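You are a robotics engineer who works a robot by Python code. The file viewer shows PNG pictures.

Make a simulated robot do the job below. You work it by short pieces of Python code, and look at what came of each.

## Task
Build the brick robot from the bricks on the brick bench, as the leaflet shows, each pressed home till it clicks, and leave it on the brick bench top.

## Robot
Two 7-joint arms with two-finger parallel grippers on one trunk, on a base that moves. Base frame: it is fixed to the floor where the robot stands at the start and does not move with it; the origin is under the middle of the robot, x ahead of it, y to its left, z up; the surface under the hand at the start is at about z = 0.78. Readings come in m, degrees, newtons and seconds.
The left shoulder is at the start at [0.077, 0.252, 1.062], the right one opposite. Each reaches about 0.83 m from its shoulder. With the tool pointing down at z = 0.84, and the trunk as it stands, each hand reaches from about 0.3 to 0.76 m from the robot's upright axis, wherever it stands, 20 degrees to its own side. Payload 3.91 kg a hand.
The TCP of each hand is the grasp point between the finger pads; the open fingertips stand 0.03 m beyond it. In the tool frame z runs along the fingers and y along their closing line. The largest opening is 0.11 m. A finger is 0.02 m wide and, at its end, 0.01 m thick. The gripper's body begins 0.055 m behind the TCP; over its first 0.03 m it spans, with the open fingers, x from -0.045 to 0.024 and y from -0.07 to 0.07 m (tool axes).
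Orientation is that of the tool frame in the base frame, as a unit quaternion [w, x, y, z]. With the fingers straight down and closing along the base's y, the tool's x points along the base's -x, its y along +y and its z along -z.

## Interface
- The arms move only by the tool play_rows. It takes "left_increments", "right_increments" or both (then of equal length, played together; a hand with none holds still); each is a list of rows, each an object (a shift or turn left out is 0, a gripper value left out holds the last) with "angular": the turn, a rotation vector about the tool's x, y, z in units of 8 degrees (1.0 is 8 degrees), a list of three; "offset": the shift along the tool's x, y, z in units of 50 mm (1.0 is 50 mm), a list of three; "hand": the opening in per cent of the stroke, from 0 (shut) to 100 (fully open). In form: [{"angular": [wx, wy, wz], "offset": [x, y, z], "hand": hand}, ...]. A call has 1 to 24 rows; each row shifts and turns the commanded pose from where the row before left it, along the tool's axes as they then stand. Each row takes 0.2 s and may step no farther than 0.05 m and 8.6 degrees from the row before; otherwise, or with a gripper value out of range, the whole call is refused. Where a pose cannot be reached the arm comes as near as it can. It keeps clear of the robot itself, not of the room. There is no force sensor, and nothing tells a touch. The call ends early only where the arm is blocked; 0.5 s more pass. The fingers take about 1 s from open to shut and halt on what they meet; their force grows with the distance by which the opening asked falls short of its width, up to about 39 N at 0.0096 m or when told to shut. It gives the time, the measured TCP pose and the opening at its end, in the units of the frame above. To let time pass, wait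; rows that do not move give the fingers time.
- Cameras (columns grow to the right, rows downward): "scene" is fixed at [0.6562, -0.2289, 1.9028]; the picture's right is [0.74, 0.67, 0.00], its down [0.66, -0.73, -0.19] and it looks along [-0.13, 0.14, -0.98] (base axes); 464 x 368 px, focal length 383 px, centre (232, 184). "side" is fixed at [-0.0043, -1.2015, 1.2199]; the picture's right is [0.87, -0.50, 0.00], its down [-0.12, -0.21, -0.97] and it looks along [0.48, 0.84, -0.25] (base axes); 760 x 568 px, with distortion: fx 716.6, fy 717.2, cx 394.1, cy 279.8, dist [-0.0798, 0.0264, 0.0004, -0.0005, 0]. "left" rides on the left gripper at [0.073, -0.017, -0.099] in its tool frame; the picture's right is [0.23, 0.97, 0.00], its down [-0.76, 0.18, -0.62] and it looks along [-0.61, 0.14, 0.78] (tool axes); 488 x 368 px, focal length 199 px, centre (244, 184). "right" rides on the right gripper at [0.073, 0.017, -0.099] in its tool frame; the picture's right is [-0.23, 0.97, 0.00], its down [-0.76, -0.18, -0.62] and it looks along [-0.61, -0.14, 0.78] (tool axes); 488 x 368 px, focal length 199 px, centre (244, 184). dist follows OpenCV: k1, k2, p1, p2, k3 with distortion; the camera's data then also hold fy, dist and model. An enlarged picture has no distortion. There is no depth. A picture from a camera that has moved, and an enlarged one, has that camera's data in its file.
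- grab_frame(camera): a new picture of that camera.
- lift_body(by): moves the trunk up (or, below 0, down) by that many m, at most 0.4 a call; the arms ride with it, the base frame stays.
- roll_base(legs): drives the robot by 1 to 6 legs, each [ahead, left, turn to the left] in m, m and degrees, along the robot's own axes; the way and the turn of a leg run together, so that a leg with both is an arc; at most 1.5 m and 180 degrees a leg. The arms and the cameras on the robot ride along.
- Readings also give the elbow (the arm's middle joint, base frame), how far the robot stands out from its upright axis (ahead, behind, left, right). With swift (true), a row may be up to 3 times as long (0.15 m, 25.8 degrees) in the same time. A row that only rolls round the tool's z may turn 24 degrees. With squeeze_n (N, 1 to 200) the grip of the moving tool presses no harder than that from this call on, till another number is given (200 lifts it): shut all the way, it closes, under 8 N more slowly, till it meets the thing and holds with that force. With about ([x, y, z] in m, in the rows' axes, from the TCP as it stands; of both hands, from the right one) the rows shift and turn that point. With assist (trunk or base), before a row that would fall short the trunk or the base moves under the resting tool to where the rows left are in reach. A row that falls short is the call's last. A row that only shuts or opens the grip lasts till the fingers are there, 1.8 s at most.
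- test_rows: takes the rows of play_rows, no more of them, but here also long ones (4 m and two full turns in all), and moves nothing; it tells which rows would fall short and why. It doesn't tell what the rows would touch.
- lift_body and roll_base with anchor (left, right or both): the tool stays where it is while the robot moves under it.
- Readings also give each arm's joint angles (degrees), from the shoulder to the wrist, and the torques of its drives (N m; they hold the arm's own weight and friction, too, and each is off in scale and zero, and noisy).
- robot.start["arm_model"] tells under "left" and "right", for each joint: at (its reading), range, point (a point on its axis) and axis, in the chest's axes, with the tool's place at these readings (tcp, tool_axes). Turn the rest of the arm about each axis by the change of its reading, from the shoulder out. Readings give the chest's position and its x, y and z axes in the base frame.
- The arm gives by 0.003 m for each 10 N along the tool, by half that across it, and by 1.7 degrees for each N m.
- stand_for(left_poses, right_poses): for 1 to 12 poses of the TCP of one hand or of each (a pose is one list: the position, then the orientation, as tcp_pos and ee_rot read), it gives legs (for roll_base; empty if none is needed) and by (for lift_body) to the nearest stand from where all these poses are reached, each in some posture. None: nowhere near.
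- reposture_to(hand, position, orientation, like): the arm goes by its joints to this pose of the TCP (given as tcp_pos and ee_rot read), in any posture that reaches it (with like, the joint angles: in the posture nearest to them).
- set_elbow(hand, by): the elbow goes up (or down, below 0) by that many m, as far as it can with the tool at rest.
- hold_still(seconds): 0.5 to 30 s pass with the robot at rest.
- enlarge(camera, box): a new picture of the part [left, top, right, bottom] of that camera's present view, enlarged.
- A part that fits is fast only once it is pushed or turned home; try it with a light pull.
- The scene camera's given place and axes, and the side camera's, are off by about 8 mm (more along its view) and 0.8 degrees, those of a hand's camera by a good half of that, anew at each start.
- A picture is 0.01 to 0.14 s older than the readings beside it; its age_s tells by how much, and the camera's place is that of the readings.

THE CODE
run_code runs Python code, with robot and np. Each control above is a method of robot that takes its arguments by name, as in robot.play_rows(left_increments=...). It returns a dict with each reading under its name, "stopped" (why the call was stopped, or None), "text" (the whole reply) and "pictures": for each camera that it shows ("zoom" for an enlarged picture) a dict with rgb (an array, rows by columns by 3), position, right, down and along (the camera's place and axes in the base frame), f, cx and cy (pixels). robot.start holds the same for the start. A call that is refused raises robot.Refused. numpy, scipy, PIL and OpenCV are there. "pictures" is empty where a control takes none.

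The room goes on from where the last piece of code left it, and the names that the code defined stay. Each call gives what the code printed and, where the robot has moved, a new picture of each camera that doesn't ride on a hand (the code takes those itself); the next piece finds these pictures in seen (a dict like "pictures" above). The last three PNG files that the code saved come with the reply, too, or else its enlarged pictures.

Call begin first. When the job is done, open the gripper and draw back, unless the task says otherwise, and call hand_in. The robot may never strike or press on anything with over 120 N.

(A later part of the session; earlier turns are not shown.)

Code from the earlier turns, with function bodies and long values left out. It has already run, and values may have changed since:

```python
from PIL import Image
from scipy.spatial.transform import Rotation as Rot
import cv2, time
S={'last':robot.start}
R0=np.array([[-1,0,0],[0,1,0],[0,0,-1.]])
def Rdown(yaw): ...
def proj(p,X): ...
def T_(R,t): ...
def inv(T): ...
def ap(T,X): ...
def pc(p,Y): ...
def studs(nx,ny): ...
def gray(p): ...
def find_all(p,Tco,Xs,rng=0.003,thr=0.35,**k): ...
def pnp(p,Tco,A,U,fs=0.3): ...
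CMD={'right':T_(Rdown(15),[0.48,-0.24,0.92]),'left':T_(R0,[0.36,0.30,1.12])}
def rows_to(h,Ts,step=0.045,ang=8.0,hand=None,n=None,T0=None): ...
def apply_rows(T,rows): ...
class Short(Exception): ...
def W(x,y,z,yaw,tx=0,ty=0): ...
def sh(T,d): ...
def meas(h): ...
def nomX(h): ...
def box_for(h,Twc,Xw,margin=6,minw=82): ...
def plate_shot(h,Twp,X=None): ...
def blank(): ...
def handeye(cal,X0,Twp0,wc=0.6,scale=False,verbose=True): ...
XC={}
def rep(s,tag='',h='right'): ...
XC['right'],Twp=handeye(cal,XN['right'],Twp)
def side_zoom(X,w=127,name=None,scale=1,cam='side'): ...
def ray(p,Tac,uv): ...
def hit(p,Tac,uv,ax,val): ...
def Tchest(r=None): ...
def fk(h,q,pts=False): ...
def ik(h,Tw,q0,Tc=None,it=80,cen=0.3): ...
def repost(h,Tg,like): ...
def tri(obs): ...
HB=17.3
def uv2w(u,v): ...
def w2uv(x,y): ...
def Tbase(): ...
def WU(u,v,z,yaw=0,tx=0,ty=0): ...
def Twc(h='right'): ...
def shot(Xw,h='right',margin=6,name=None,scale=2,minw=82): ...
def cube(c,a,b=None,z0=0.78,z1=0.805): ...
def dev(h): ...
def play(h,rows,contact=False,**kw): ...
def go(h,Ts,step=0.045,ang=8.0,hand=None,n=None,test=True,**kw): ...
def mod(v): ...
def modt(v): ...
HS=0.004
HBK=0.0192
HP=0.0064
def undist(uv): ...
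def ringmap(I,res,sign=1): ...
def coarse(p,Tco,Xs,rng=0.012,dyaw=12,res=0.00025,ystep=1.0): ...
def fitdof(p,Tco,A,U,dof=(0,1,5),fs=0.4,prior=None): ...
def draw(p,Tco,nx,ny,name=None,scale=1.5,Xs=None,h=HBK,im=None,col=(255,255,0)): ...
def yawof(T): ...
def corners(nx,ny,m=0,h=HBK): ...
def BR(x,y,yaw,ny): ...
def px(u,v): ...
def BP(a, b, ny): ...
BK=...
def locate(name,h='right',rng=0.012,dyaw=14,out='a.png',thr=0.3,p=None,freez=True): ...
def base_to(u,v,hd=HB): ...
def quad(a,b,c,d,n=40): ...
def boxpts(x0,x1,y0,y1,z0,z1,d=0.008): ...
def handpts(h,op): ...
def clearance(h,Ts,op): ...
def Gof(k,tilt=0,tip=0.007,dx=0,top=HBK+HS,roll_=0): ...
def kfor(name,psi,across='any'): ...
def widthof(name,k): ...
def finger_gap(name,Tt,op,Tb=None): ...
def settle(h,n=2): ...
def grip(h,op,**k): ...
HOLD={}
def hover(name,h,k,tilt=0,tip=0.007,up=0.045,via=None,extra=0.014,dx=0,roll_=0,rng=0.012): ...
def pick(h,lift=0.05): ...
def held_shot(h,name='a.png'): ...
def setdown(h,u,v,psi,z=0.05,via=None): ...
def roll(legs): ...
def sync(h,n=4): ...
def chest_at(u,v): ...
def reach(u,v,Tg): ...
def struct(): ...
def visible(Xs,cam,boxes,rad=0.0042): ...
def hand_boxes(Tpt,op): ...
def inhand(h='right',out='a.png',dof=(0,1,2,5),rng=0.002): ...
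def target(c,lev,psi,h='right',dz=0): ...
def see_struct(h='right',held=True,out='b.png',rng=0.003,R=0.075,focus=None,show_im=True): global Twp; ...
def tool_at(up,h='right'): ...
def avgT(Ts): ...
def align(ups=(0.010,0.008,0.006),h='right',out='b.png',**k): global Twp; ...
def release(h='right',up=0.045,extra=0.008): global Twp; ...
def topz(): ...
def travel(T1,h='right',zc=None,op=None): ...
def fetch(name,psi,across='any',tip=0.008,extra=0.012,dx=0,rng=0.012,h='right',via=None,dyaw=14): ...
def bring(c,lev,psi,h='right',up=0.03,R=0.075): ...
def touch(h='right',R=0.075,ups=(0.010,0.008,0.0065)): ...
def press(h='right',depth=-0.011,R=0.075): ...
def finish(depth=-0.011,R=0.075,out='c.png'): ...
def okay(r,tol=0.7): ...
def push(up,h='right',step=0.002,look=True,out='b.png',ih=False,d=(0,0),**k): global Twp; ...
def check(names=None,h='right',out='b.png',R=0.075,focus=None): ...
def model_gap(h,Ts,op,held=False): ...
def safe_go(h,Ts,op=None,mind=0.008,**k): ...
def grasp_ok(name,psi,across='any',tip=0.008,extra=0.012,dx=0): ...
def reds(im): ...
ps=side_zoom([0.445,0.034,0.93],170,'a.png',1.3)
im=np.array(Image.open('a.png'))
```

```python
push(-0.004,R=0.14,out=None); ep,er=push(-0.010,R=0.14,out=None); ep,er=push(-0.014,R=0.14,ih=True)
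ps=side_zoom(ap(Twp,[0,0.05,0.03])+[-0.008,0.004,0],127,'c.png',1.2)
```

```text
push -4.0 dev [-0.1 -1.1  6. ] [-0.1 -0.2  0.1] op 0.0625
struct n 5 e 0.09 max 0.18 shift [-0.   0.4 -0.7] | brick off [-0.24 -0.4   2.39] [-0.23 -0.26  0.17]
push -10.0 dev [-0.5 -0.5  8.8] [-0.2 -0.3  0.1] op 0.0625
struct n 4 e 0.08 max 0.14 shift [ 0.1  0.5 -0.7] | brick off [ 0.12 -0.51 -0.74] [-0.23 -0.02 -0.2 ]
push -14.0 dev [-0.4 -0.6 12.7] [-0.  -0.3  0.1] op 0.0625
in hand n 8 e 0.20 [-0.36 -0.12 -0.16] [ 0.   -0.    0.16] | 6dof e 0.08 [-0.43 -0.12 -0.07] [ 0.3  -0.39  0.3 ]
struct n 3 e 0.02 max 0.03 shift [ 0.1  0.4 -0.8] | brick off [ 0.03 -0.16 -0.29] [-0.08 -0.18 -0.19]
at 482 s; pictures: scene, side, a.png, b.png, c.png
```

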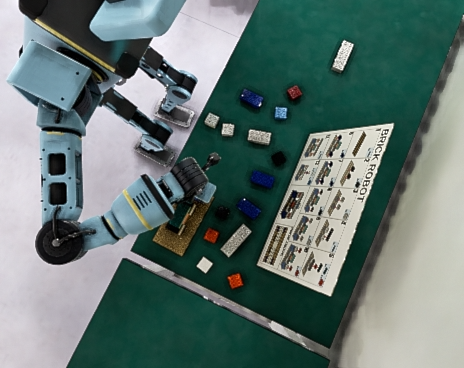

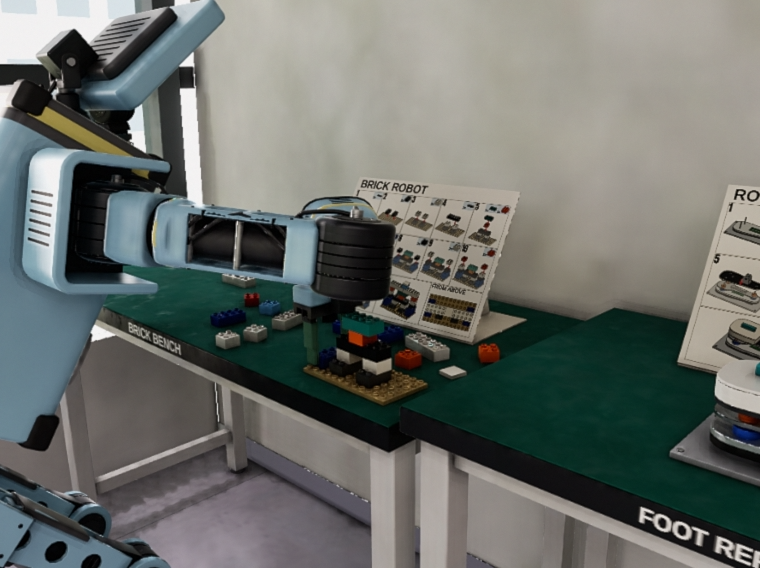

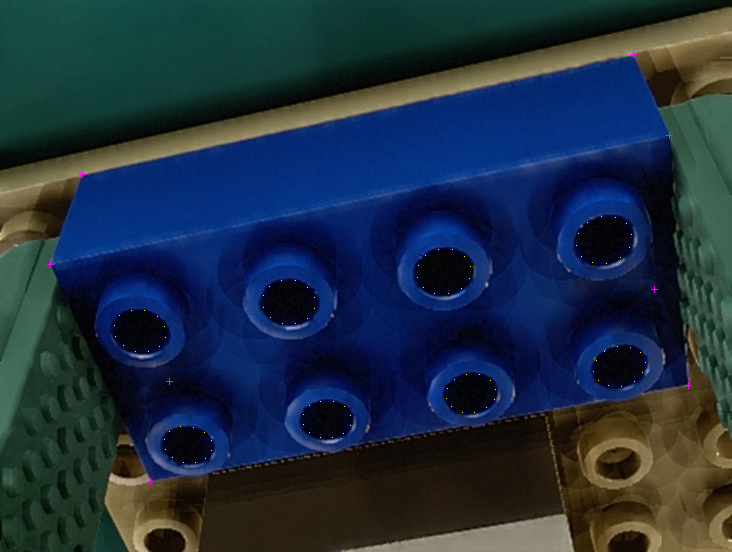

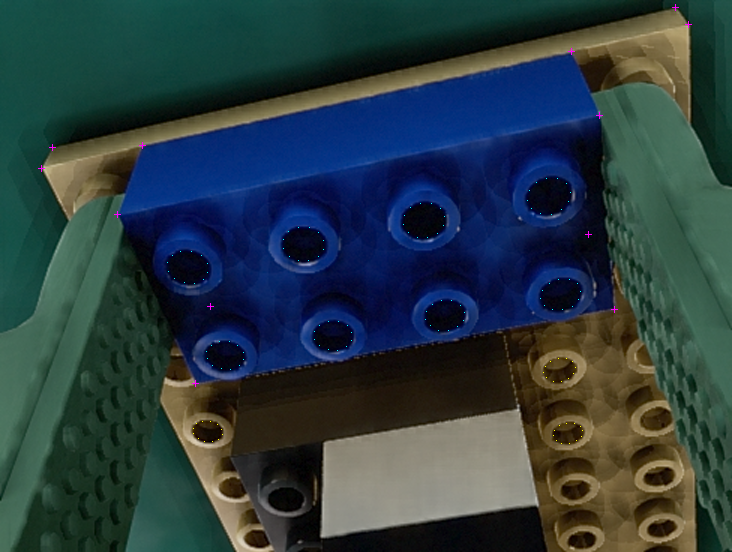

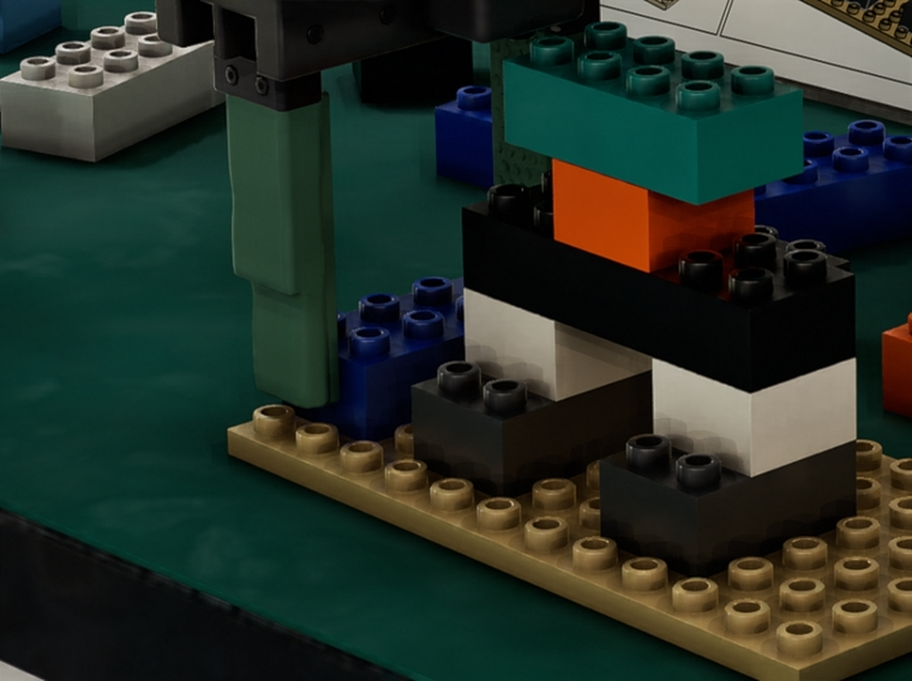

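```python
release(up=0.06); grip('right',0.11); check(['b1'],out='c.png',R=0.11)
def see_struct(h='right',held=True,out='b.png',rng=0.003,R=0.075,focus=None):
    global Twp
    H=HOLD.get(h); Xs,boxes=struct(); Tpt=inv(Twp)@CMD[h]; Tpc=Tpt@XC[h]
    boxes=boxes+hand_boxes(Tpt,S['last'][h+'_opening'])
    if held:
        ny=BK[H['name']]['ny']; boxes.append((Tpt@inv(H['Gm']),np.array([-.016,-ny*.008,-H.get('hh',HS+HBK)]),np.array([.016,ny*.008,-0.001 if 'hh' not in H else 0])))
    ok=visible(Xs,Tpc[:3,3],boxes,0.0036); uv=pc({'f':199.1,'cx':244,'cy':184},ap(inv(Tpc),Xs)); ok&=(uv[:,0]>8)&(uv[:,0]<480)&(uv[:,1]>8)&(uv[:,1]<360)
    fc=H['c'] if focus is None else np.array(focus)
    near=ok&(np.linalg.norm(Xs[:,:2]-fc,axis=1)<R)
    if near.sum()<10: near=ok
    Xb=Xs[near]
    if held: Xb=np.vstack([Xb,ap(Tpt@inv(H['Gm']),corners(2,ny))])
    p=shot(ap(Twp,Xb),h,10); Tco=inv(Tpc); Xv=Xs[ok]
    A,U,Sc=find_all(p,Tco,Xv,rng,0.45)
    if len(A)<3: print('too few studs',len(A)); S['n']=len(A); return np.full(3,np.nan),np.full(3,np.nan)
    Tco,e=fitdof(p,Tco,A,U,range(6),1.0,prior=[.003,.003,.003,.005,.005,.005])
    A,U,Sc=find_all(p,Tco,Xv,0.0009,0.48); Tco,e=fitdof(p,Tco,A,U,range(6),0.2,prior=[.003,.003,.003,.005,.005,.005])
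    Tn=p['T']@Tco; d=inv(Twp)@Tn; Twp=Tn; S['n']=len(A)
    if out:
        im=draw(p,Tco,6,12,None,Xs=A,h=HP)
        if held and 'hh' not in H: draw(p,inv(XC[h])@inv(H['Gm']),2,ny,None,im=im,col=(0,255,255))
        Image.fromarray(im).save(out)
    S['sp']=(p,Tco,A,U,e)
    msg='struct n %d e %.2f max %.2f shift %s'%(len(A),e.std(),np.abs(e).max(),(d[:3,3]*1e3).round(1))
    if held:
        Tb=inv(Twp)@CMD[h]@inv(H['Gm']); pb=np.array([0,0,-H.get('hh',HS+HBK)])
        ep=(ap(Tb,pb)-ap(H['Tpb'],pb))*1e3; er=np.degrees(Rot.from_matrix(Tb[:3,:3]@H['Tpb'][:3,:3].T).as_rotvec())
        print(msg,'| brick off',ep.round(2),er.round(2)); return ep,er
    print(msg)
def align(ups=(0.010,0.008,0.006),h='right',out='b.png',**k):
    global Twp
    Ts=[]
    for up in ups:
        go(h,tool_at(up,h),step=0.012,ang=4); settle(h,2); T0=Twp.copy()
        ep,er=see_struct(h,out=out,**k)
        if S['n']>=8: Ts.append(Twp.copy())
        Twp=avgT(Ts) if Ts else T0
    assert len(Ts)>=2
    HOLD[h]['Tseat']=tool_at(0,h); HOLD[h]['Twp']=Twp.copy()
    return ep,er
safe_go('right',sh(CMD['right'],[0,0,0.05]))
fetch('b4',88,'length',dx=0.003,tip=0.0085); bring((0,-80),1,90,up=0.04,R=0.14); okay(touch(R=0.14,ups=(0.036,0.033,0.030,0.009,0.0065)),0.8)
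```

```text
struct n 31 e 0.14 max 0.57 shift [ 0.7  0.4 -1.1]
b1 n 8 z only 0.02 (e 0.16) xyz [-0.04 -0.15 -0.29] yaw -0.13 corner z [-0.23 -0.01  0.08  0.29]
b4 k 0 psi 88 finger gap (np.float64(0.033), 'lb')
b4 coarse 0.98 n 8 sc 0.69 e 0.19 pos [391.3377 159.4924 803.2765] yaw 104.53 moved [1.9377 2.1924 0.0765]
closed on 0.0625 dev (array([-0.7903, -0.6883,  0.0235]), array([-0.1111,  0.2309, -0.1493]))
lifted 0.0625
in hand n 8 e 0.12 [ 0.98 -0.07  0.2 ] [ 0.    0.   -0.09] | 6dof e 0.12 [ 0.99 -0.07  0.2 ] [-0.05 -0.05 -0.12]
target footprint x,y studs 4 2
struct n 17 e 0.18 max 0.70 shift [ 1.8 -0.6 -1. ] | brick off [-1.79  0.38 40.6 ] [ 0.28  0.08 -0.02]
struct n 15 e 0.26 max 0.84 shift [-1.2 -0.5  0.7] | brick off [ 1.25  0.36 34.86] [0.31 0.05 0.01]
struct n 16 e 0.34 max 1.63 shift [0.2 0.9 0.2] | brick off [-0.06 -0.78 33.28] [-0.32  0.3   0.01]
struct n 16 e 0.41 max 1.90 shift [-0.2 -0.4  0.6] | brick off [ 0.16  0.48 29.47] [-0.07 -0.12  0.02]
struct n 5 e 0.05 max 0.10 shift [-0.2 -0.3  0.4] | brick off [0.07 0.33 8.48] [ 0.11 -0.16 -0.05]
struct n 5 e 0.07 max 0.15 shift [-0.2 -0.3  0.4] | brick off [0.16 0.34 6.  ] [ 0.1  -0.18 -0.04]
push 2.0 dev [-1.3 -1.3  2.3] [ 0.1  0.  -0. ] op 0.0625
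struct n 7 e 0.10 max 0.19 shift [-0.1 -0.3  1.2] | brick off [0.09 0.31 2.97] [ 0.09 -0.08  0.02]
at 511 s; pictures: scene, side, c.png, a.png, b.png
```

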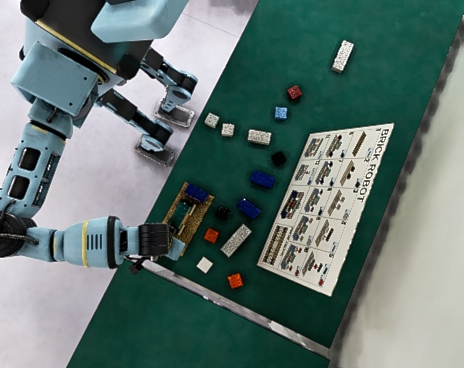

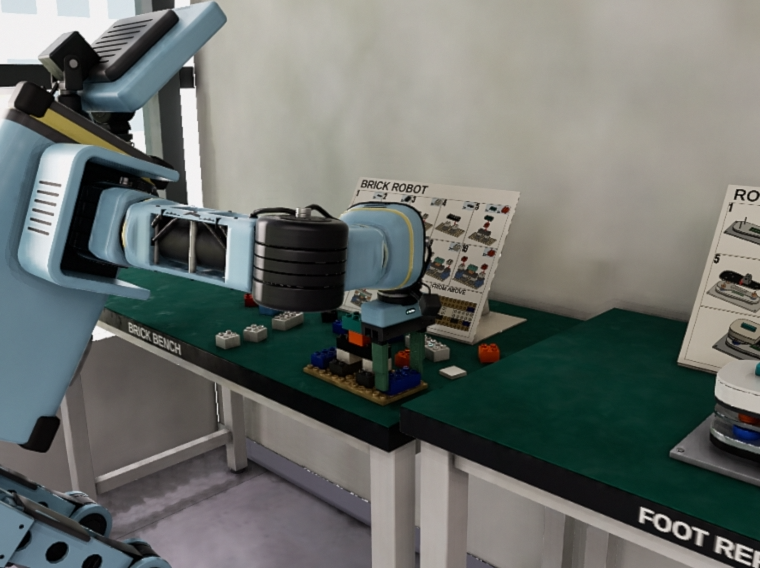

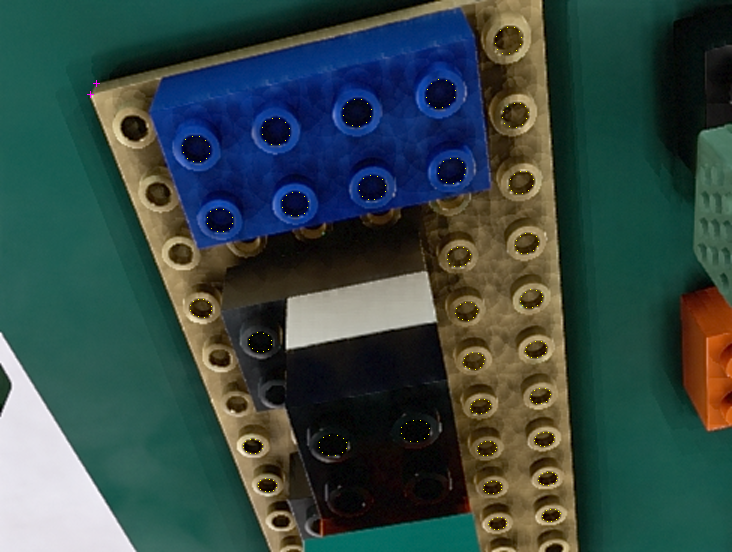

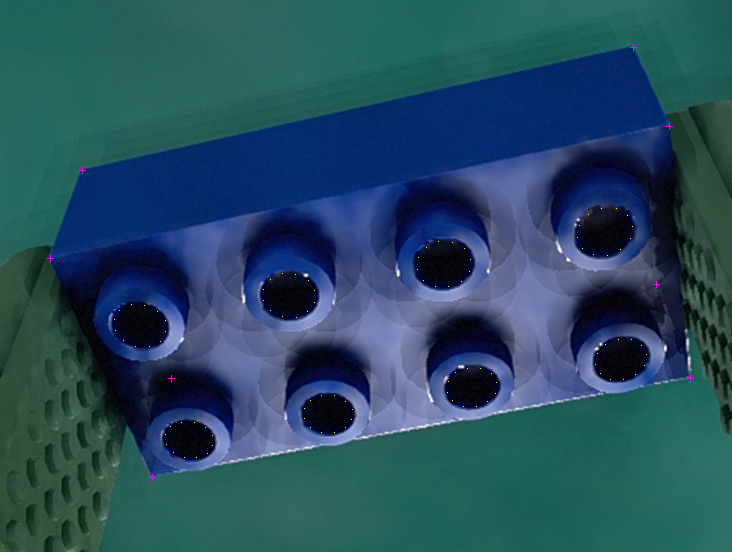

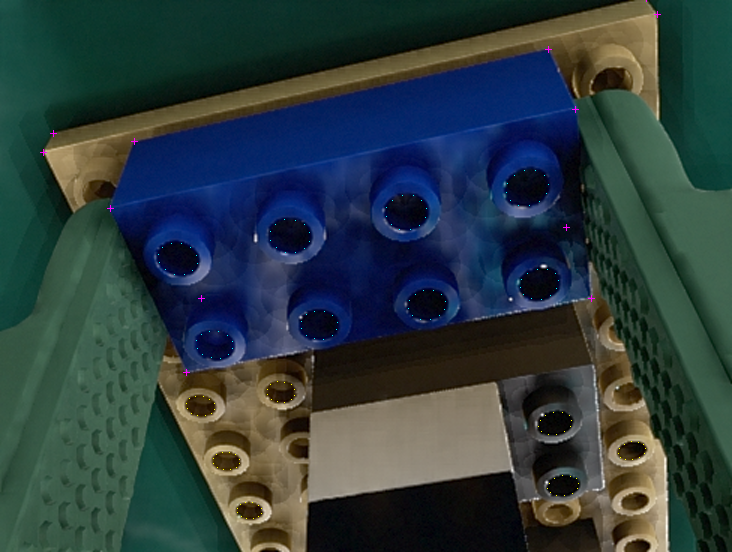

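```python
def finish(depth=-0.011,R=0.075,out='c.png',up=0.055,tol=0.8):
    ep,er=press(depth=depth,R=R)
    if not(ep[2]<tol and np.hypot(*ep[:2])<1.0): raise Short('not seated')
    nm=HOLD['right']['name']; release(up=up); grip('right',min(0.11,widthof(nm,HOLD['right']['k'])+0.05)); check([nm],out=out,R=R)
finish(-0.014,R=0.14)
fetch('b2',-88,'length',tip=0.008); bring((0,80),2,-90,up=0.04,R=0.14); okay(touch(R=0.14,ups=(0.036,0.033,0.030,0.009,0.0065)),0.8)
```

```text
push -4.0 dev [-1.3  0.2  6.3] [ 0.  -0.2 -0. ] op 0.0625
struct n 6 e 0.08 max 0.16 shift [-0.1 -0.3 -0.2] | brick off [0.02 0.25 2.45] [ 0.02 -0.32 -0.05]
push -14.0 dev [-1.6 -1.5 14. ] [ 0.1  0.  -0. ] op 0.0625
in hand n 8 e 0.36 [ 1.17 -0.05  0.05] [0. 0. 0.] | 6dof e 0.25 [ 1.12 -0.06  0.1 ] [-0.02 -0.62 -0.  ]
struct n 6 e 0.08 max 0.20 shift [-0.1 -0.3  0.5] | brick off [ 0.12  0.1  -0.57] [ 0.13 -0.11 -0.1 ]
struct n 31 e 0.13 max 0.48 shift [-0.4  0.2  0.2]
b4 n 8 z only -0.03 (e 0.11) xyz [ 0.05  0.08 -0.21] yaw -0.04 corner z [ 0.07 -0.02 -0.02 -0.12]
b2 k 2 psi -88 finger gap (np.float64(0.0475), 'k1')
b2 coarse 1.06 n 8 sc 0.86 e 0.07 pos [581.7775  -7.2611 803.7431] yaw 111.78 moved [0.5275 1.4889 0.5431]
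closed on 0.0625 dev (array([-0.9775, -1.6389, -0.5431]), array([ 0.    ,  0.    , -0.1723]))
lifted 0.0625
in hand n 8 e 0.24 [-0.09 -0.13 -0.17] [-0.   -0.   -0.06] | 6dof e 0.14 [-0.14 -0.14 -0.11] [-0.08 -0.58 -0.1 ]
target footprint x,y studs 4 2
struct n 18 e 0.16 max 0.69 shift [ 0.6 -0.   0.5] | brick off [-0.57  0.32 39.07] [-0.31  0.13  0.07]
struct n 18 e 0.20 max 0.88 shift [ 0.4  0.6 -0.1] | brick off [-0.15 -0.58 36.  ] [-0.06 -0.33 -0.43]
struct n 18 e 0.22 max 1.08 shift [-0.4  0.   0.4] | brick off [ 0.64 -0.14 32.82] [0.13 0.35 0.07]
struct n 15 e 0.18 max 0.55 shift [-0.  -0.9  0.4] | brick off [ 0.22  0.81 29.83] [0.13 0.39 0.06]
struct n 9 e 0.09 max 0.19 shift [-0.1 -0.1  0.1] | brick off [-0.09  0.16  8.68] [-0.12 -0.32  0.04]
struct n 9 e 0.07 max 0.16 shift [-0.2 -0.2  0. ] | brick off [0.   0.2  6.54] [ 0.05 -0.31  0.07]
push 2.0 dev [-1.1  0.5  1.9] [-0.2 -0.3 -0.4] op 0.0625
struct n 10 e 0.12 max 0.27 shift [-0.   0.4  0.6] | brick off [-0.04 -0.32  3.  ] [-0.19 -0.27 -0.03]
at 540 s; pictures: scene, side, c.png, a.png, b.png
```

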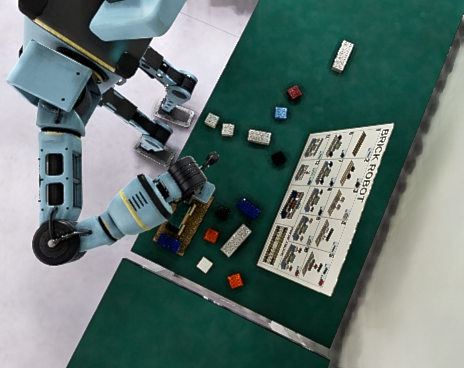

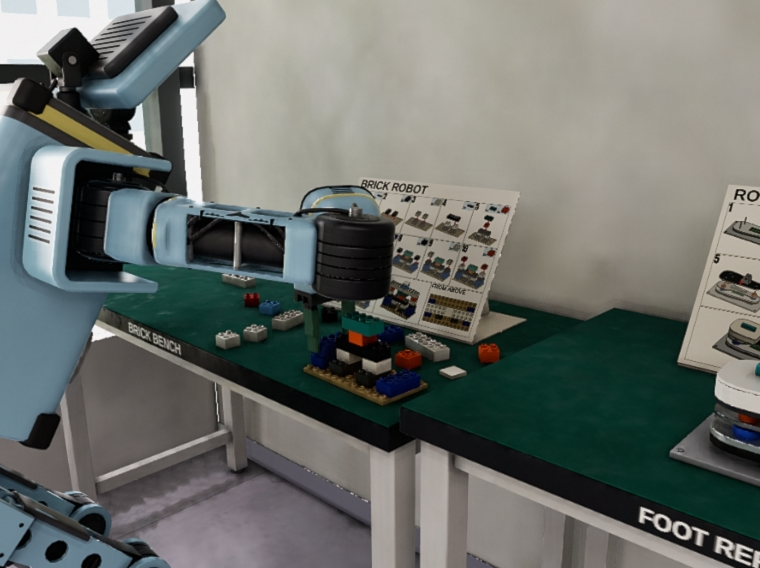

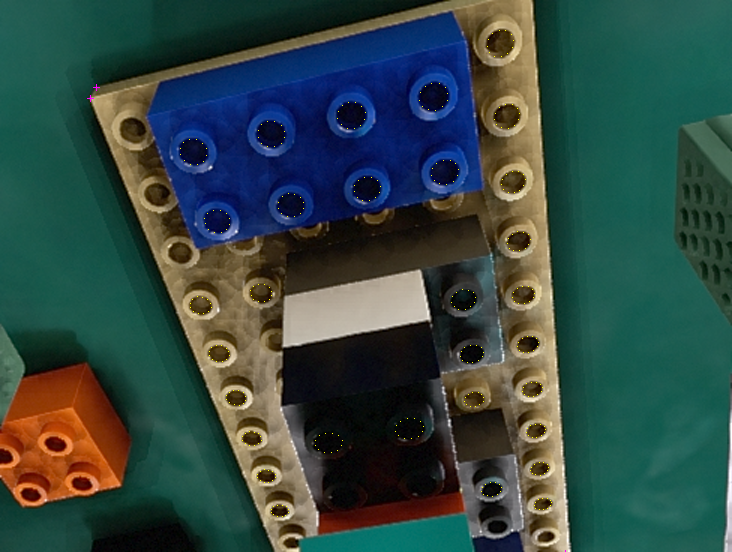

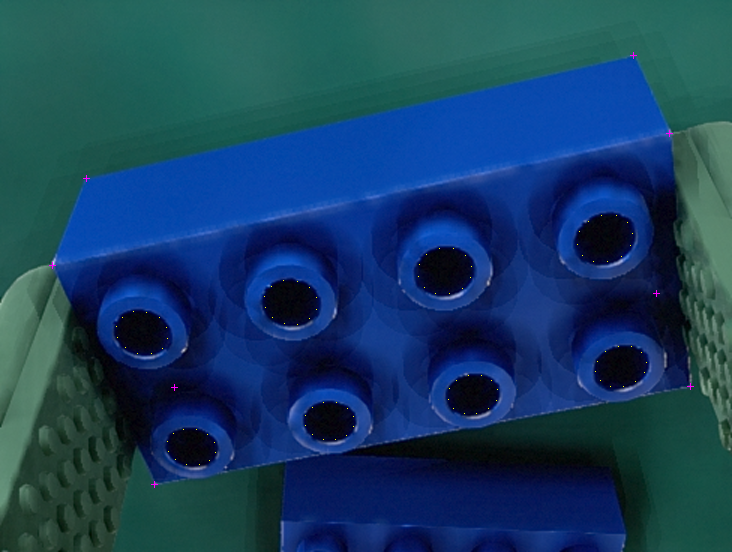

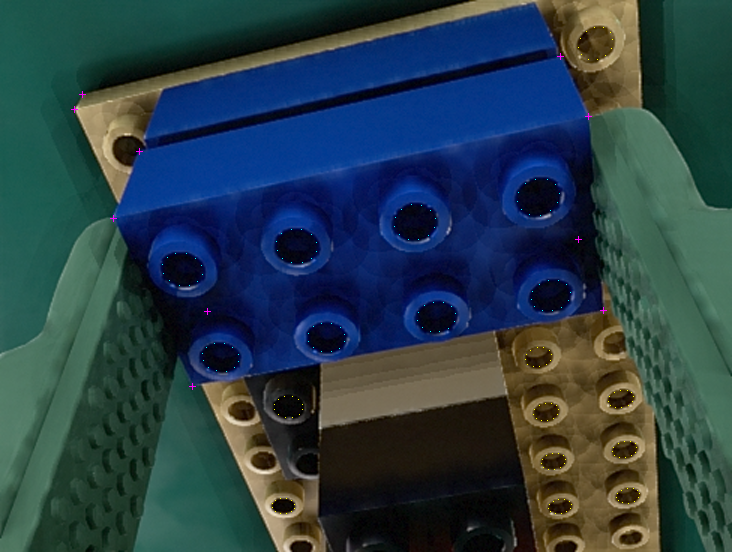

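```python
finish(-0.014,R=0.14)
UPS=(0.034,0.030,0.009,0.0065)
fetch('b3',75,'length',tip=0.008); bring((0,-80),2,90,up=0.04,R=0.14); okay(touch(R=0.14,ups=UPS),0.8); finish(-0.014,R=0.14)
safe_go('right',[sh(CMD['right'],[0,0,0.05]),WU(0.46,-0.15,0.97,0)])
ps=side_zoom(ap(Twp,[0,0.0,0.04])+[-0.008,0.004,0],150,'a.png',1.2)
for n in ['k1','k2']:
    for psi in (-90,0,90): grasp_ok(n,psi)
```

```text
push -4.0 dev [-1.6 -0.3  6.8] [-0.1 -0.5 -0.4] op 0.0625
struct n 8 e 0.09 max 0.18 shift [0.  0.5 0.3] | brick off [-0.02 -0.37  2.11] [-0.29 -0.43 -0.09]
push -14.0 dev [-0.5  0.6 12.6] [-0.  -0.2 -0.4] op 0.0625
in hand n 8 e 0.19 [-0.   -0.1  -0.39] [-0.   -0.   -0.19] | 6dof e 0.08 [-0.06 -0.11 -0.31] [ 0.24 -0.41 -0.08]
struct n 8 e 0.09 max 0.23 shift [ 0.   0.4 -0.9] | brick off [ 0.03 -0.26 -0.63] [-0.24 -0.24  0.07]
struct n 30 e 0.14 max 0.49 shift [ 0.1 -0.1 -0. ]
b2 n 8 z only 0.08 (e 0.13) xyz [-0.03 -0.17 -0.28] yaw 0.01 corner z [-0.07  0.21 -0.02  0.26]
b3 k 0 psi 75 finger gap (np.float64(0.0273), 'k2')
b3 coarse 1.08 n 8 sc 0.81 e 0.10 pos [608.736  -98.5853 804.9693] yaw 95.39 moved [0.886  3.2647 1.7693]
closed on 0.0624 dev (array([-0.936 , -1.1147, -2.0693]), array([ 0.3161,  0.1771, -0.2878]))
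lifted 0.0624
in hand n 8 e 0.15 [ 0.36 -0.02  0.07] [ 0.   -0.    0.26] | 6dof e 0.13 [ 0.34 -0.03  0.09] [-0.05 -0.19  0.23]
target footprint x,y studs 4 2
struct n 15 e 0.10 max 0.30 shift [ 0.   0.2 -0.8] | brick off [ 0.7  -0.15 40.85] [-0.04  0.08  0.45]
struct n 14 e 0.09 max 0.24 shift [-0.8  0.   0. ] | brick off [ 0.91 -0.01 34.04] [-0.04  0.09 -0.01]
struct n 12 e 0.14 max 0.38 shift [0.6 0.1 0.2] | brick off [-0.78 -0.16 29.73] [ 0.04 -0.04 -0.09]
struct n 9 e 0.14 max 0.27 shift [-0.2 -0.4  0.9] | brick off [0.14 0.33 7.93] [ 0.11  0.02 -0.07]
struct n 9 e 0.12 max 0.23 shift [0.2 1.1 0.4] | brick off [-0.25 -1.16  6.07] [ 0.02  0.08 -0.04]
push 2.0 dev [-1.7 -0.7  2.4] [ 0.1  0.1 -0.3] op 0.0624
struct n 11 e 0.15 max 0.33 shift [-0.1 -0.4  1.2] | brick off [0.04 0.41 2.99] [ 0.12 -0.02 -0.02]
push -4.0 dev [-2.5 -1.2  5.7] [-0.3 -0.  -0.3] op 0.0624
struct n 8 e 0.14 max 0.28 shift [-0.2 -0.4 -0.6] | brick off [0.03 0.44 2.37] [-0.06 -0.22 -0.09]
push -14.0 dev [-2.8 -0.8 13.2] [-0.2  0.1 -0.3] op 0.0624
in hand n 8 e 0.34 [ 0.45 -0.06  0.04] [ 0.   -0.    0.29] | 6dof e 0.32 [ 0.42 -0.06  0.06] [ 0.07 -0.24  0.32]
struct n 8 e 0.17 max 0.46 shift [-0.2 -0.5 -0.2] | brick off [ 0.08  0.4  -0.66] [ 0.04 -0.14 -0.17]
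struct n 29 e 0.15 max 0.46 shift [-0.4 -0.4  0.4]
b3 n 8 z only 0.25 (e 0.18) xyz [ 0.07  0.21 -0.2 ] yaw -0.00 corner z [0.45 0.09 0.44 0.08]
k1 psi -125 finger (np.float64(0.021), 'w24') model 0.191 leaflet 0.014 ik 0.0131 margin 0
k1 psi -35 finger (np.float64(0.0476), 'w24') model 0.178 leaflet 0.022 ik 0.0000 margin 29
k1 psi 55 finger (np.float64(0.021), 'w24') model 0.146 leaflet 0.014 ik 0.0000 margin 29
k2 psi -90 finger (np.float64(0.0329), 's1') model 0.010 leaflet 0.099 ik 0.0000 margin 27
k2 psi 0 finger (np.float64(0.0217), 'o3') model 0.018 leaflet 0.132 ik 0.0000 margin 28
k2 psi 90 finger (np.float64(0.0329), 's1') model 0.010 leaflet 0.099 ik 0.0000 margin 28
at 580 s; pictures: scene, side, b.png, c.png, a.png
```

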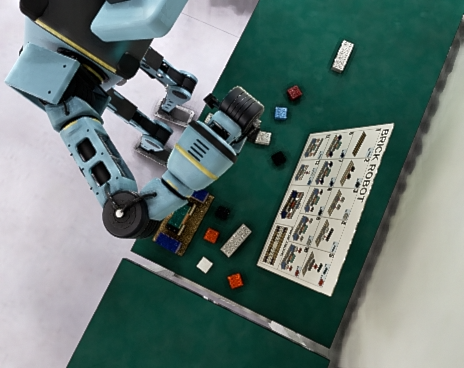

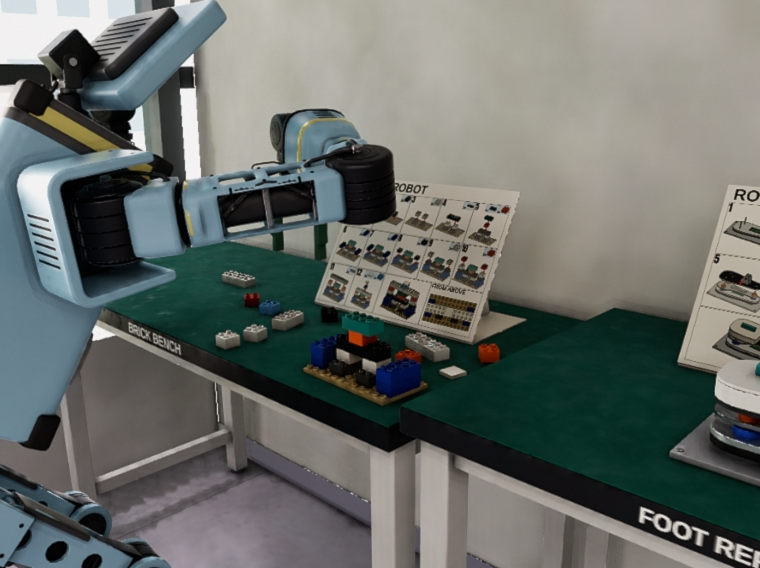

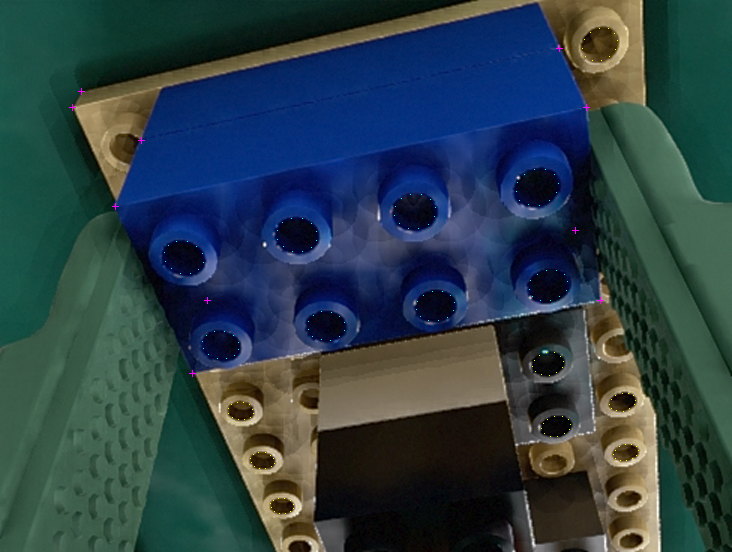

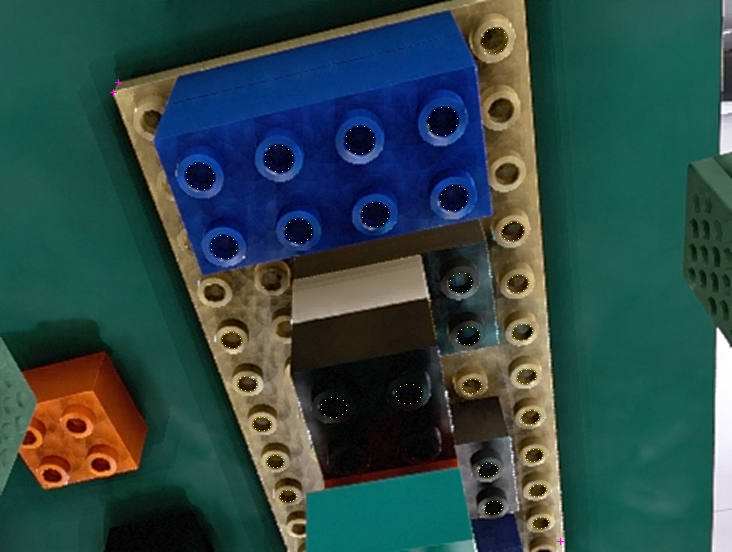

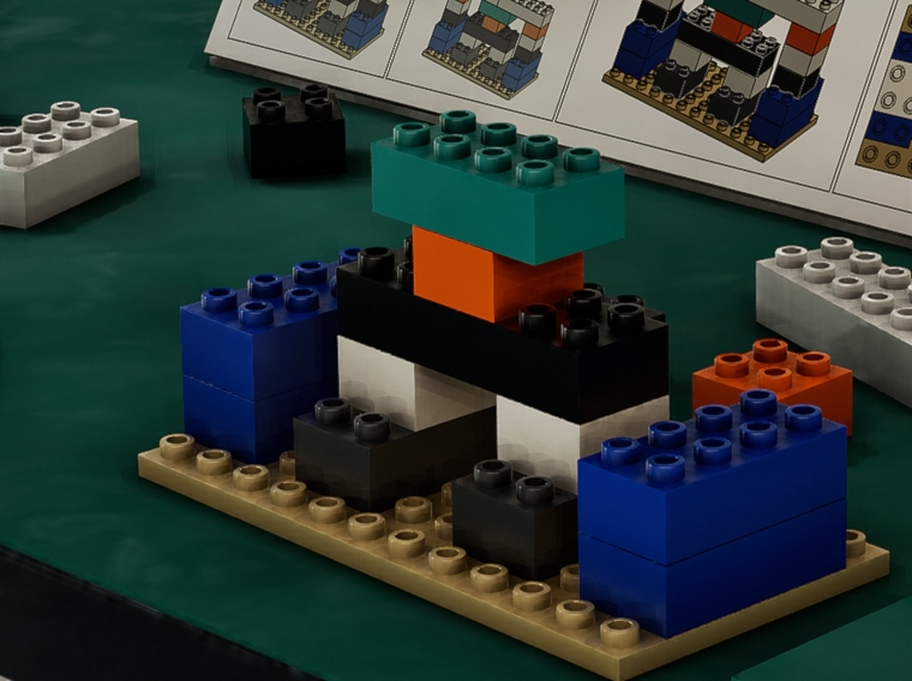

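```python
fetch('k1',-35,tip=0.0085,dyaw=25); print('elbow',S['last']['right_elbow']); bring((0,80),3,-90,up=0.04,R=0.14); okay(touch(R=0.14,ups=UPS),0.8); finish(R=0.14)
for n in ['k2','o3']: grasp_ok(n,180)
```

```text
k1 k 3 psi -35 finger gap (np.float64(0.0476), 'w24')
k1 coarse 0.86 n 4 sc 0.69 e 0.19 pos [575.0799  72.4633 803.6968] yaw 70.81 moved [-0.2201  0.7133  0.4968]
closed on 0.0302 dev (array([ 0.3201, -0.8633, -0.0968]), array([ 0.0382,  0.226 , -0.037 ]))
lifted 0.0302
in hand n 4 e 0.53 [-0.25 -0.03  0.52] [ 0.  -0.   0.1] | 6dof e 0.21 [-0.64 -0.11  1.09] [ 0.09 -1.46  0.06]
elbow [0.471, -0.2157, 1.0592]
target footprint x,y studs 2 2
struct n 8 e 0.09 max 0.21 shift [ 0.9 -0.5 -0.2] | brick off [-1.34  1.04 39.63] [-0.41 -0.1   0.2 ]
struct n 7 e 0.11 max 0.28 shift [-0.3  0.4  0.1] | brick off [ 0.8  -0.42 33.92] [-0.    0.09 -0.29]
struct n 4 e 0.05 max 0.07 shift [-0.3  0.4  0. ] | brick off [ 0.79 -0.48 30.02] [ 0.04  0.11 -0.27]
struct n 5 e 0.26 max 0.79 shift [-0.3  1.   0.2] | brick off [ 0.89 -0.96  8.73] [-0.04  0.1  -0.34]
struct n 5 e 0.25 max 0.64 shift [-0.5  1.   0.3] | brick off [ 0.99 -0.98  6.13] [-0.02  0.1  -0.31]
Traceback (most recent call last):
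  File "code68", line 2, in <module>
    fetch('k1',-35,tip=0.0085,dyaw=25); print('elbow',S['last']['right_elbow']); bring((0,80),3,-90,up=0.04,R=0.14); okay(touch(R=0.14,ups=UPS),0.8); finish(R=0.14)
                                                                                                                          ~~~~~^^^^^^^^^^^^^^^^
  File "code52", line 29, in touch
    align(ups,h,R=R); return push(0.002,h,R=R)
    ~~~~~^^^^^^^^^^^
  File "code65", line 40, in align
    assert len(Ts)>=2
           ^^^^^^^^^^
AssertionError
at 595 s; pictures: scene, side, a.png, b.png
```

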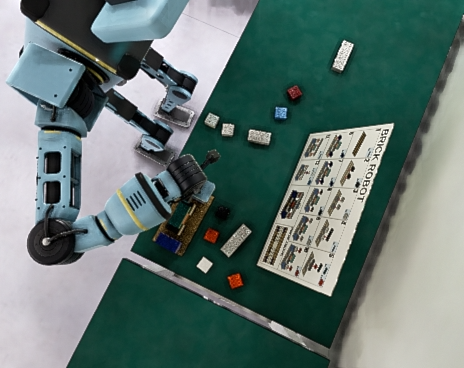

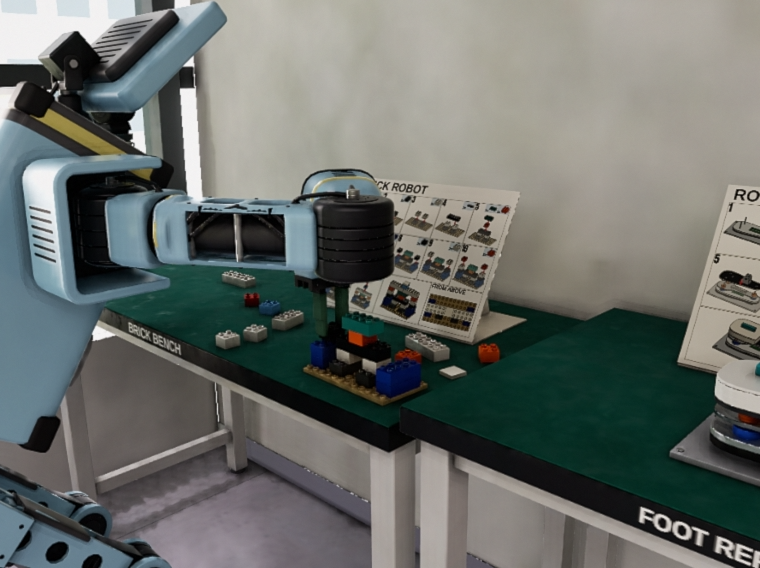

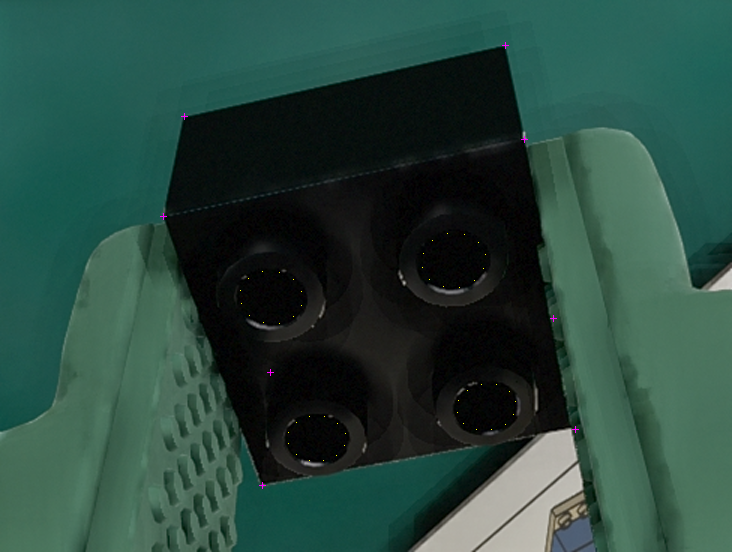

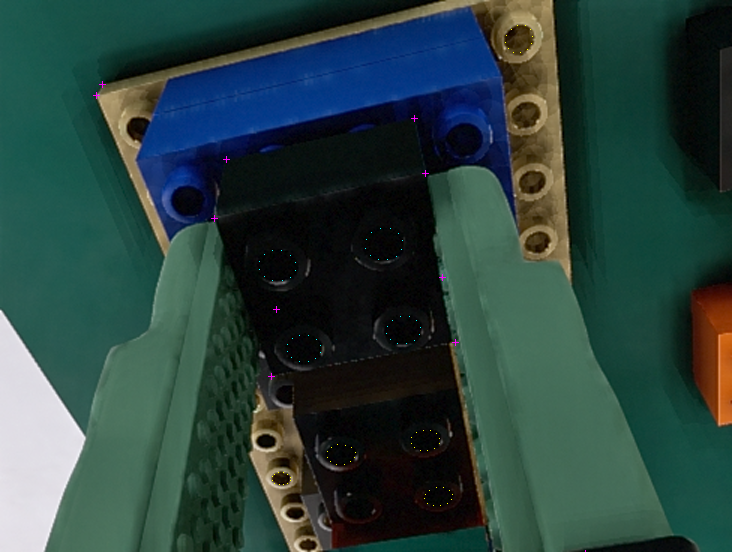

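```python
def hand_boxes(Tpt,op):
    o=op/2+0.0005; B=[(Tpt,np.array([-.045,-.06,-.11]),np.array([.024,.06,-.053]))]
    for lo,hi in [([-.01,o,0.002],[.0095,o+.0105,.0295]),([-.01,o,-.06],[.01,o+.0145,.002])]:
        B.append((Tpt,np.array(lo),np.array(hi))); B.append((Tpt,np.array([lo[0],-hi[1],lo[2]]),np.array([hi[0],-lo[1],hi[2]])))
    return B
_vis=visible
def visible(Xs,cam,boxes,rad=None): return _vis(Xs,cam,boxes,0.003)
def align(ups=(0.010,0.008,0.006),h='right',out='b.png',nmin=7,**k):
    global Twp
    Ts=[]
    for up in ups:
        go(h,tool_at(up,h),step=0.012,ang=4); settle(h,2); T0=Twp.copy()
        ep,er=see_struct(h,out=out,**k)
        if S['n']>=nmin: Ts.append(Twp.copy())
        Twp=avgT(Ts) if Ts else T0
    assert len(Ts)>=2
    HOLD[h]['Tseat']=tool_at(0,h); HOLD[h]['Twp']=Twp.copy()
    return ep,er
okay(touch(R=0.14,ups=(0.012,0.010,0.008,0.0065)),0.8)
```

```text
struct n 8 e 0.25 max 0.83 shift [-0.5  0.9  0. ] | brick off [ 1.   -0.99 12.02] [ 0.05  0.06 -0.3 ]
struct n 9 e 0.21 max 0.60 shift [0.2 0.6 0.3] | brick off [-0.4  -0.65  9.72] [0.03 0.15 0.2 ]
struct n 8 e 0.33 max 0.86 shift [-0.2 -0.7  0.3] | brick off [0.03 0.67 7.74] [0.01 0.08 0.18]
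struct n 9 e 0.33 max 1.11 shift [-0.2 -0.7 -0.1] | brick off [0.07 0.64 6.67] [0.02 0.15 0.19]
push 2.0 dev [-1.5  0.1  1.6] [-0.1  0.3  0. ] op 0.0302
struct n 9 e 0.47 max 1.18 shift [-0.3 -0.3  0.3] | brick off [0.08 0.3  3.39] [0.04 0.05 0.17]
at 601 s; pictures: scene, side, b.png
```

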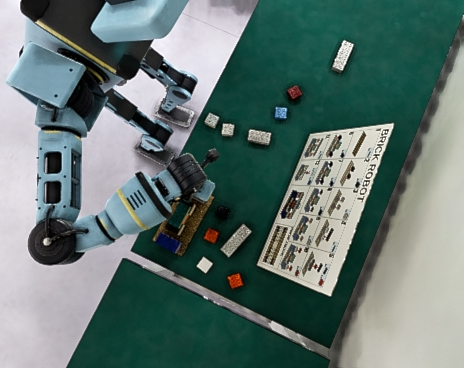

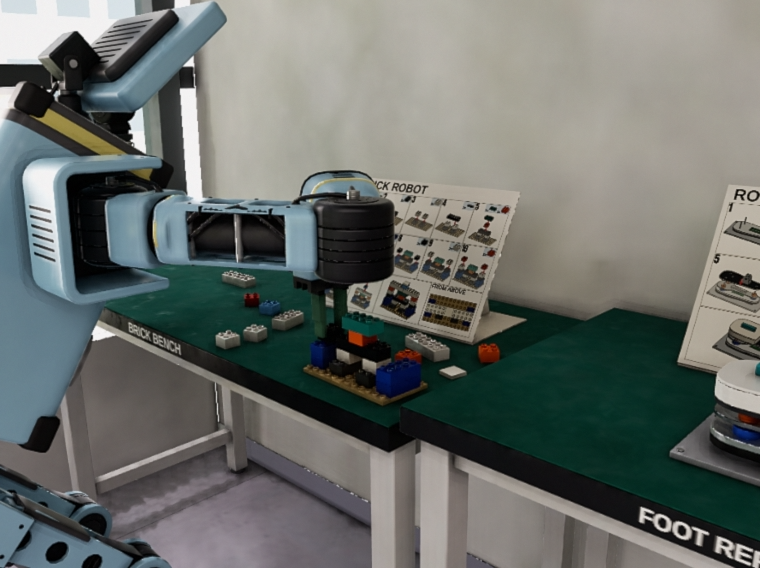

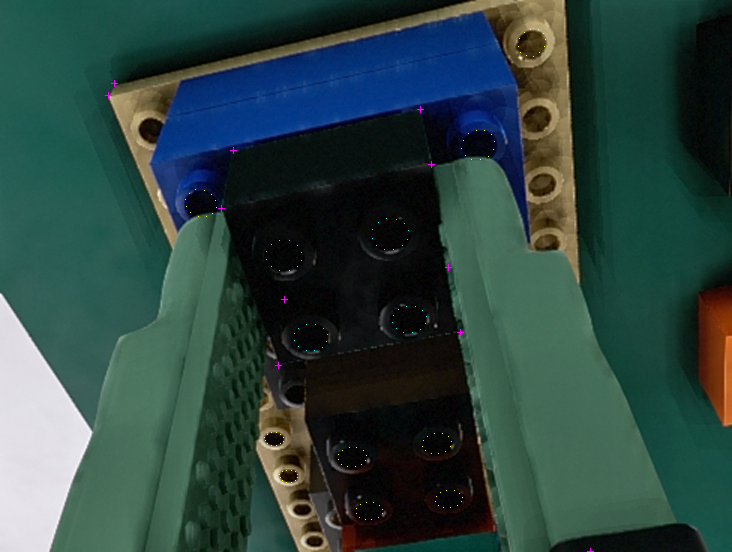

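```python
finish(R=0.14)
assert grasp_ok('k2',179)>0.012
safe_go('right',[sh(CMD['right'],[0,0,0.04]),WU(0.46,-0.31,0.97,0),WU(0.487,-0.32,0.97,100)])
def yaw_rel(T): return (yawof(T@T_(R0,[0,0,0]))-HB+130)%360-130
def travel(T1,h='right',zc=None,op=None):
    zc=zc or topz()+0.03+0.008+0.025
    T0=CMD[h]; z=max(zc,min(T0[2,3],T1[2,3])); way=[]
    a=T0.copy(); a[2,3]=max(z,T0[2,3]); b=T1.copy(); b[2,3]=max(z,T1[2,3])
    if a[2,3]>T0[2,3]+1e-4: way.append(a)
    y0=yaw_rel(T0); y1=yaw_rel(T1)
    if abs(y1-y0)>150: way.append(T_(Rdown(HB+(y0+y1)/2),(a[:3,3]+b[:3,3])/2))
    way.append(b); return way
fetch('k2',179,tip=0.0085); bring((0,-80),3,90,up=0.04,R=0.14); okay(touch(R=0.14,ups=(0.012,0.010,0.008,0.0065)),0.8)
```

```text
push -4.0 dev [-1.6  0.1  7.6] [-0.2  0.1  0. ] op 0.0302
struct n 7 e 0.32 max 0.65 shift [-0.4 -0.5  0.1] | brick off [0.21 0.48 3.54] [0.01 0.01 0.17]
push -11.0 dev [-1.9  0.1 14.3] [-0.  -0.3  0. ] op 0.0302
in hand n 4 e 0.66 [ 0.33 -0.02 -0.18] [ 0.   -0.   -0.02] | 6dof e 0.25 [-0.47 -0.14  0.98] [ 0.74 -1.69  0.14]
struct n 7 e 0.30 max 0.79 shift [-0.7 -0.7  0. ] | brick off [0.23 1.36 3.96] [-0.02 -0.51  0.29]
Traceback (most recent call last):
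  File "code70", line 2, in <module>
    finish(R=0.14)
    ~~~~~~^^^^^^^^
  File "code66", line 4, in finish
    if not(ep[2]<tol and np.hypot(*ep[:2])<1.0): raise Short('not seated')
                                                 ^^^^^^^^^^^^^^^^^^^^^^^^^
Short: not seated
at 604 s; pictures: scene, side, a.png, b.png
```

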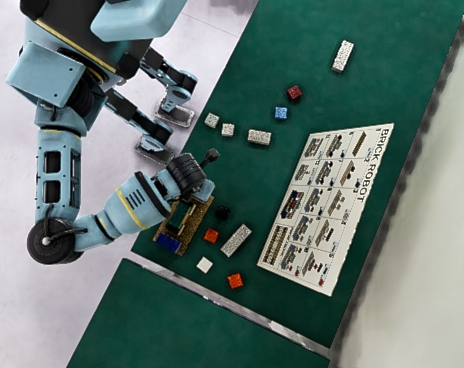

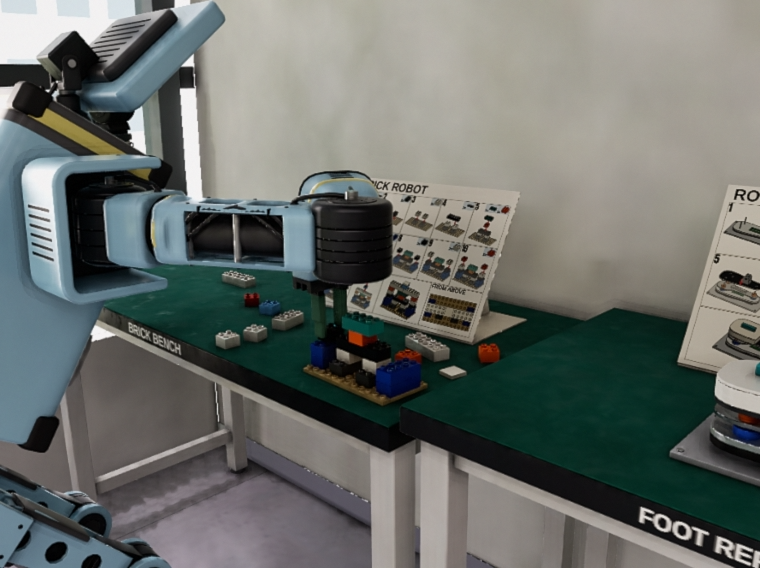

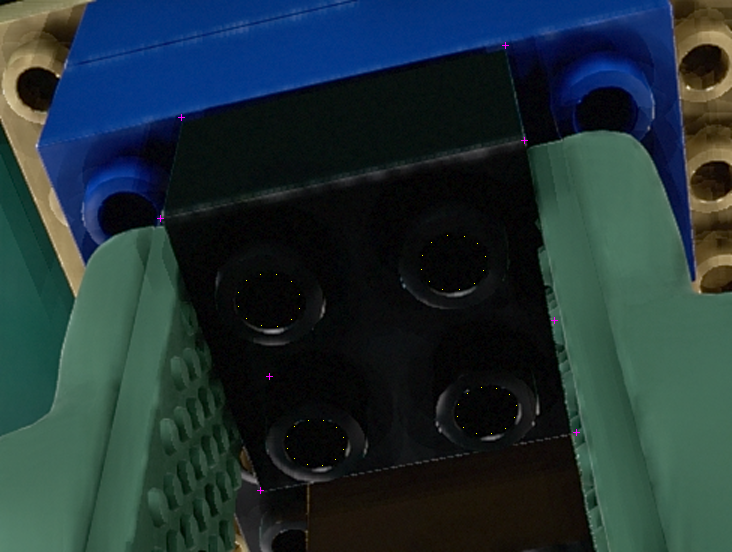

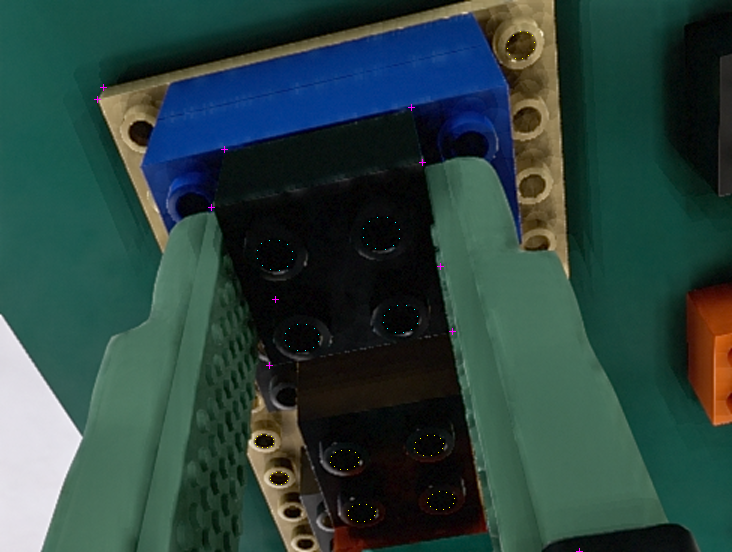

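```python
push(0.008,look=False,step=0.004); go('right',sh(CMD['right'],[0,0,0.03]),step=0.02)
safe_go('right',sh(CMD['right'],np.r_[uv2w(0.0,0.07),0.0])); settle('right')
inhand(out='a.png'); pk=HOLD['right']['p']
Image.fromarray((255*(pk['rgb']/255.)**0.45).astype(np.uint8)).resize((976,736),Image.BICUBIC).save('b.png')
```

```text
push 8.0 dev [-1.5 -1.1  0.7] [0.1 0.1 0. ] op 0.0302
in hand n 4 e 0.60 [ 0.33 -0.   -0.16] [ 0.   -0.    0.06] | 6dof e 0.22 [-0.3  -0.12  0.75] [ 0.33 -1.71  0.04]
at 608 s; pictures: scene, side, a.png, b.png
```

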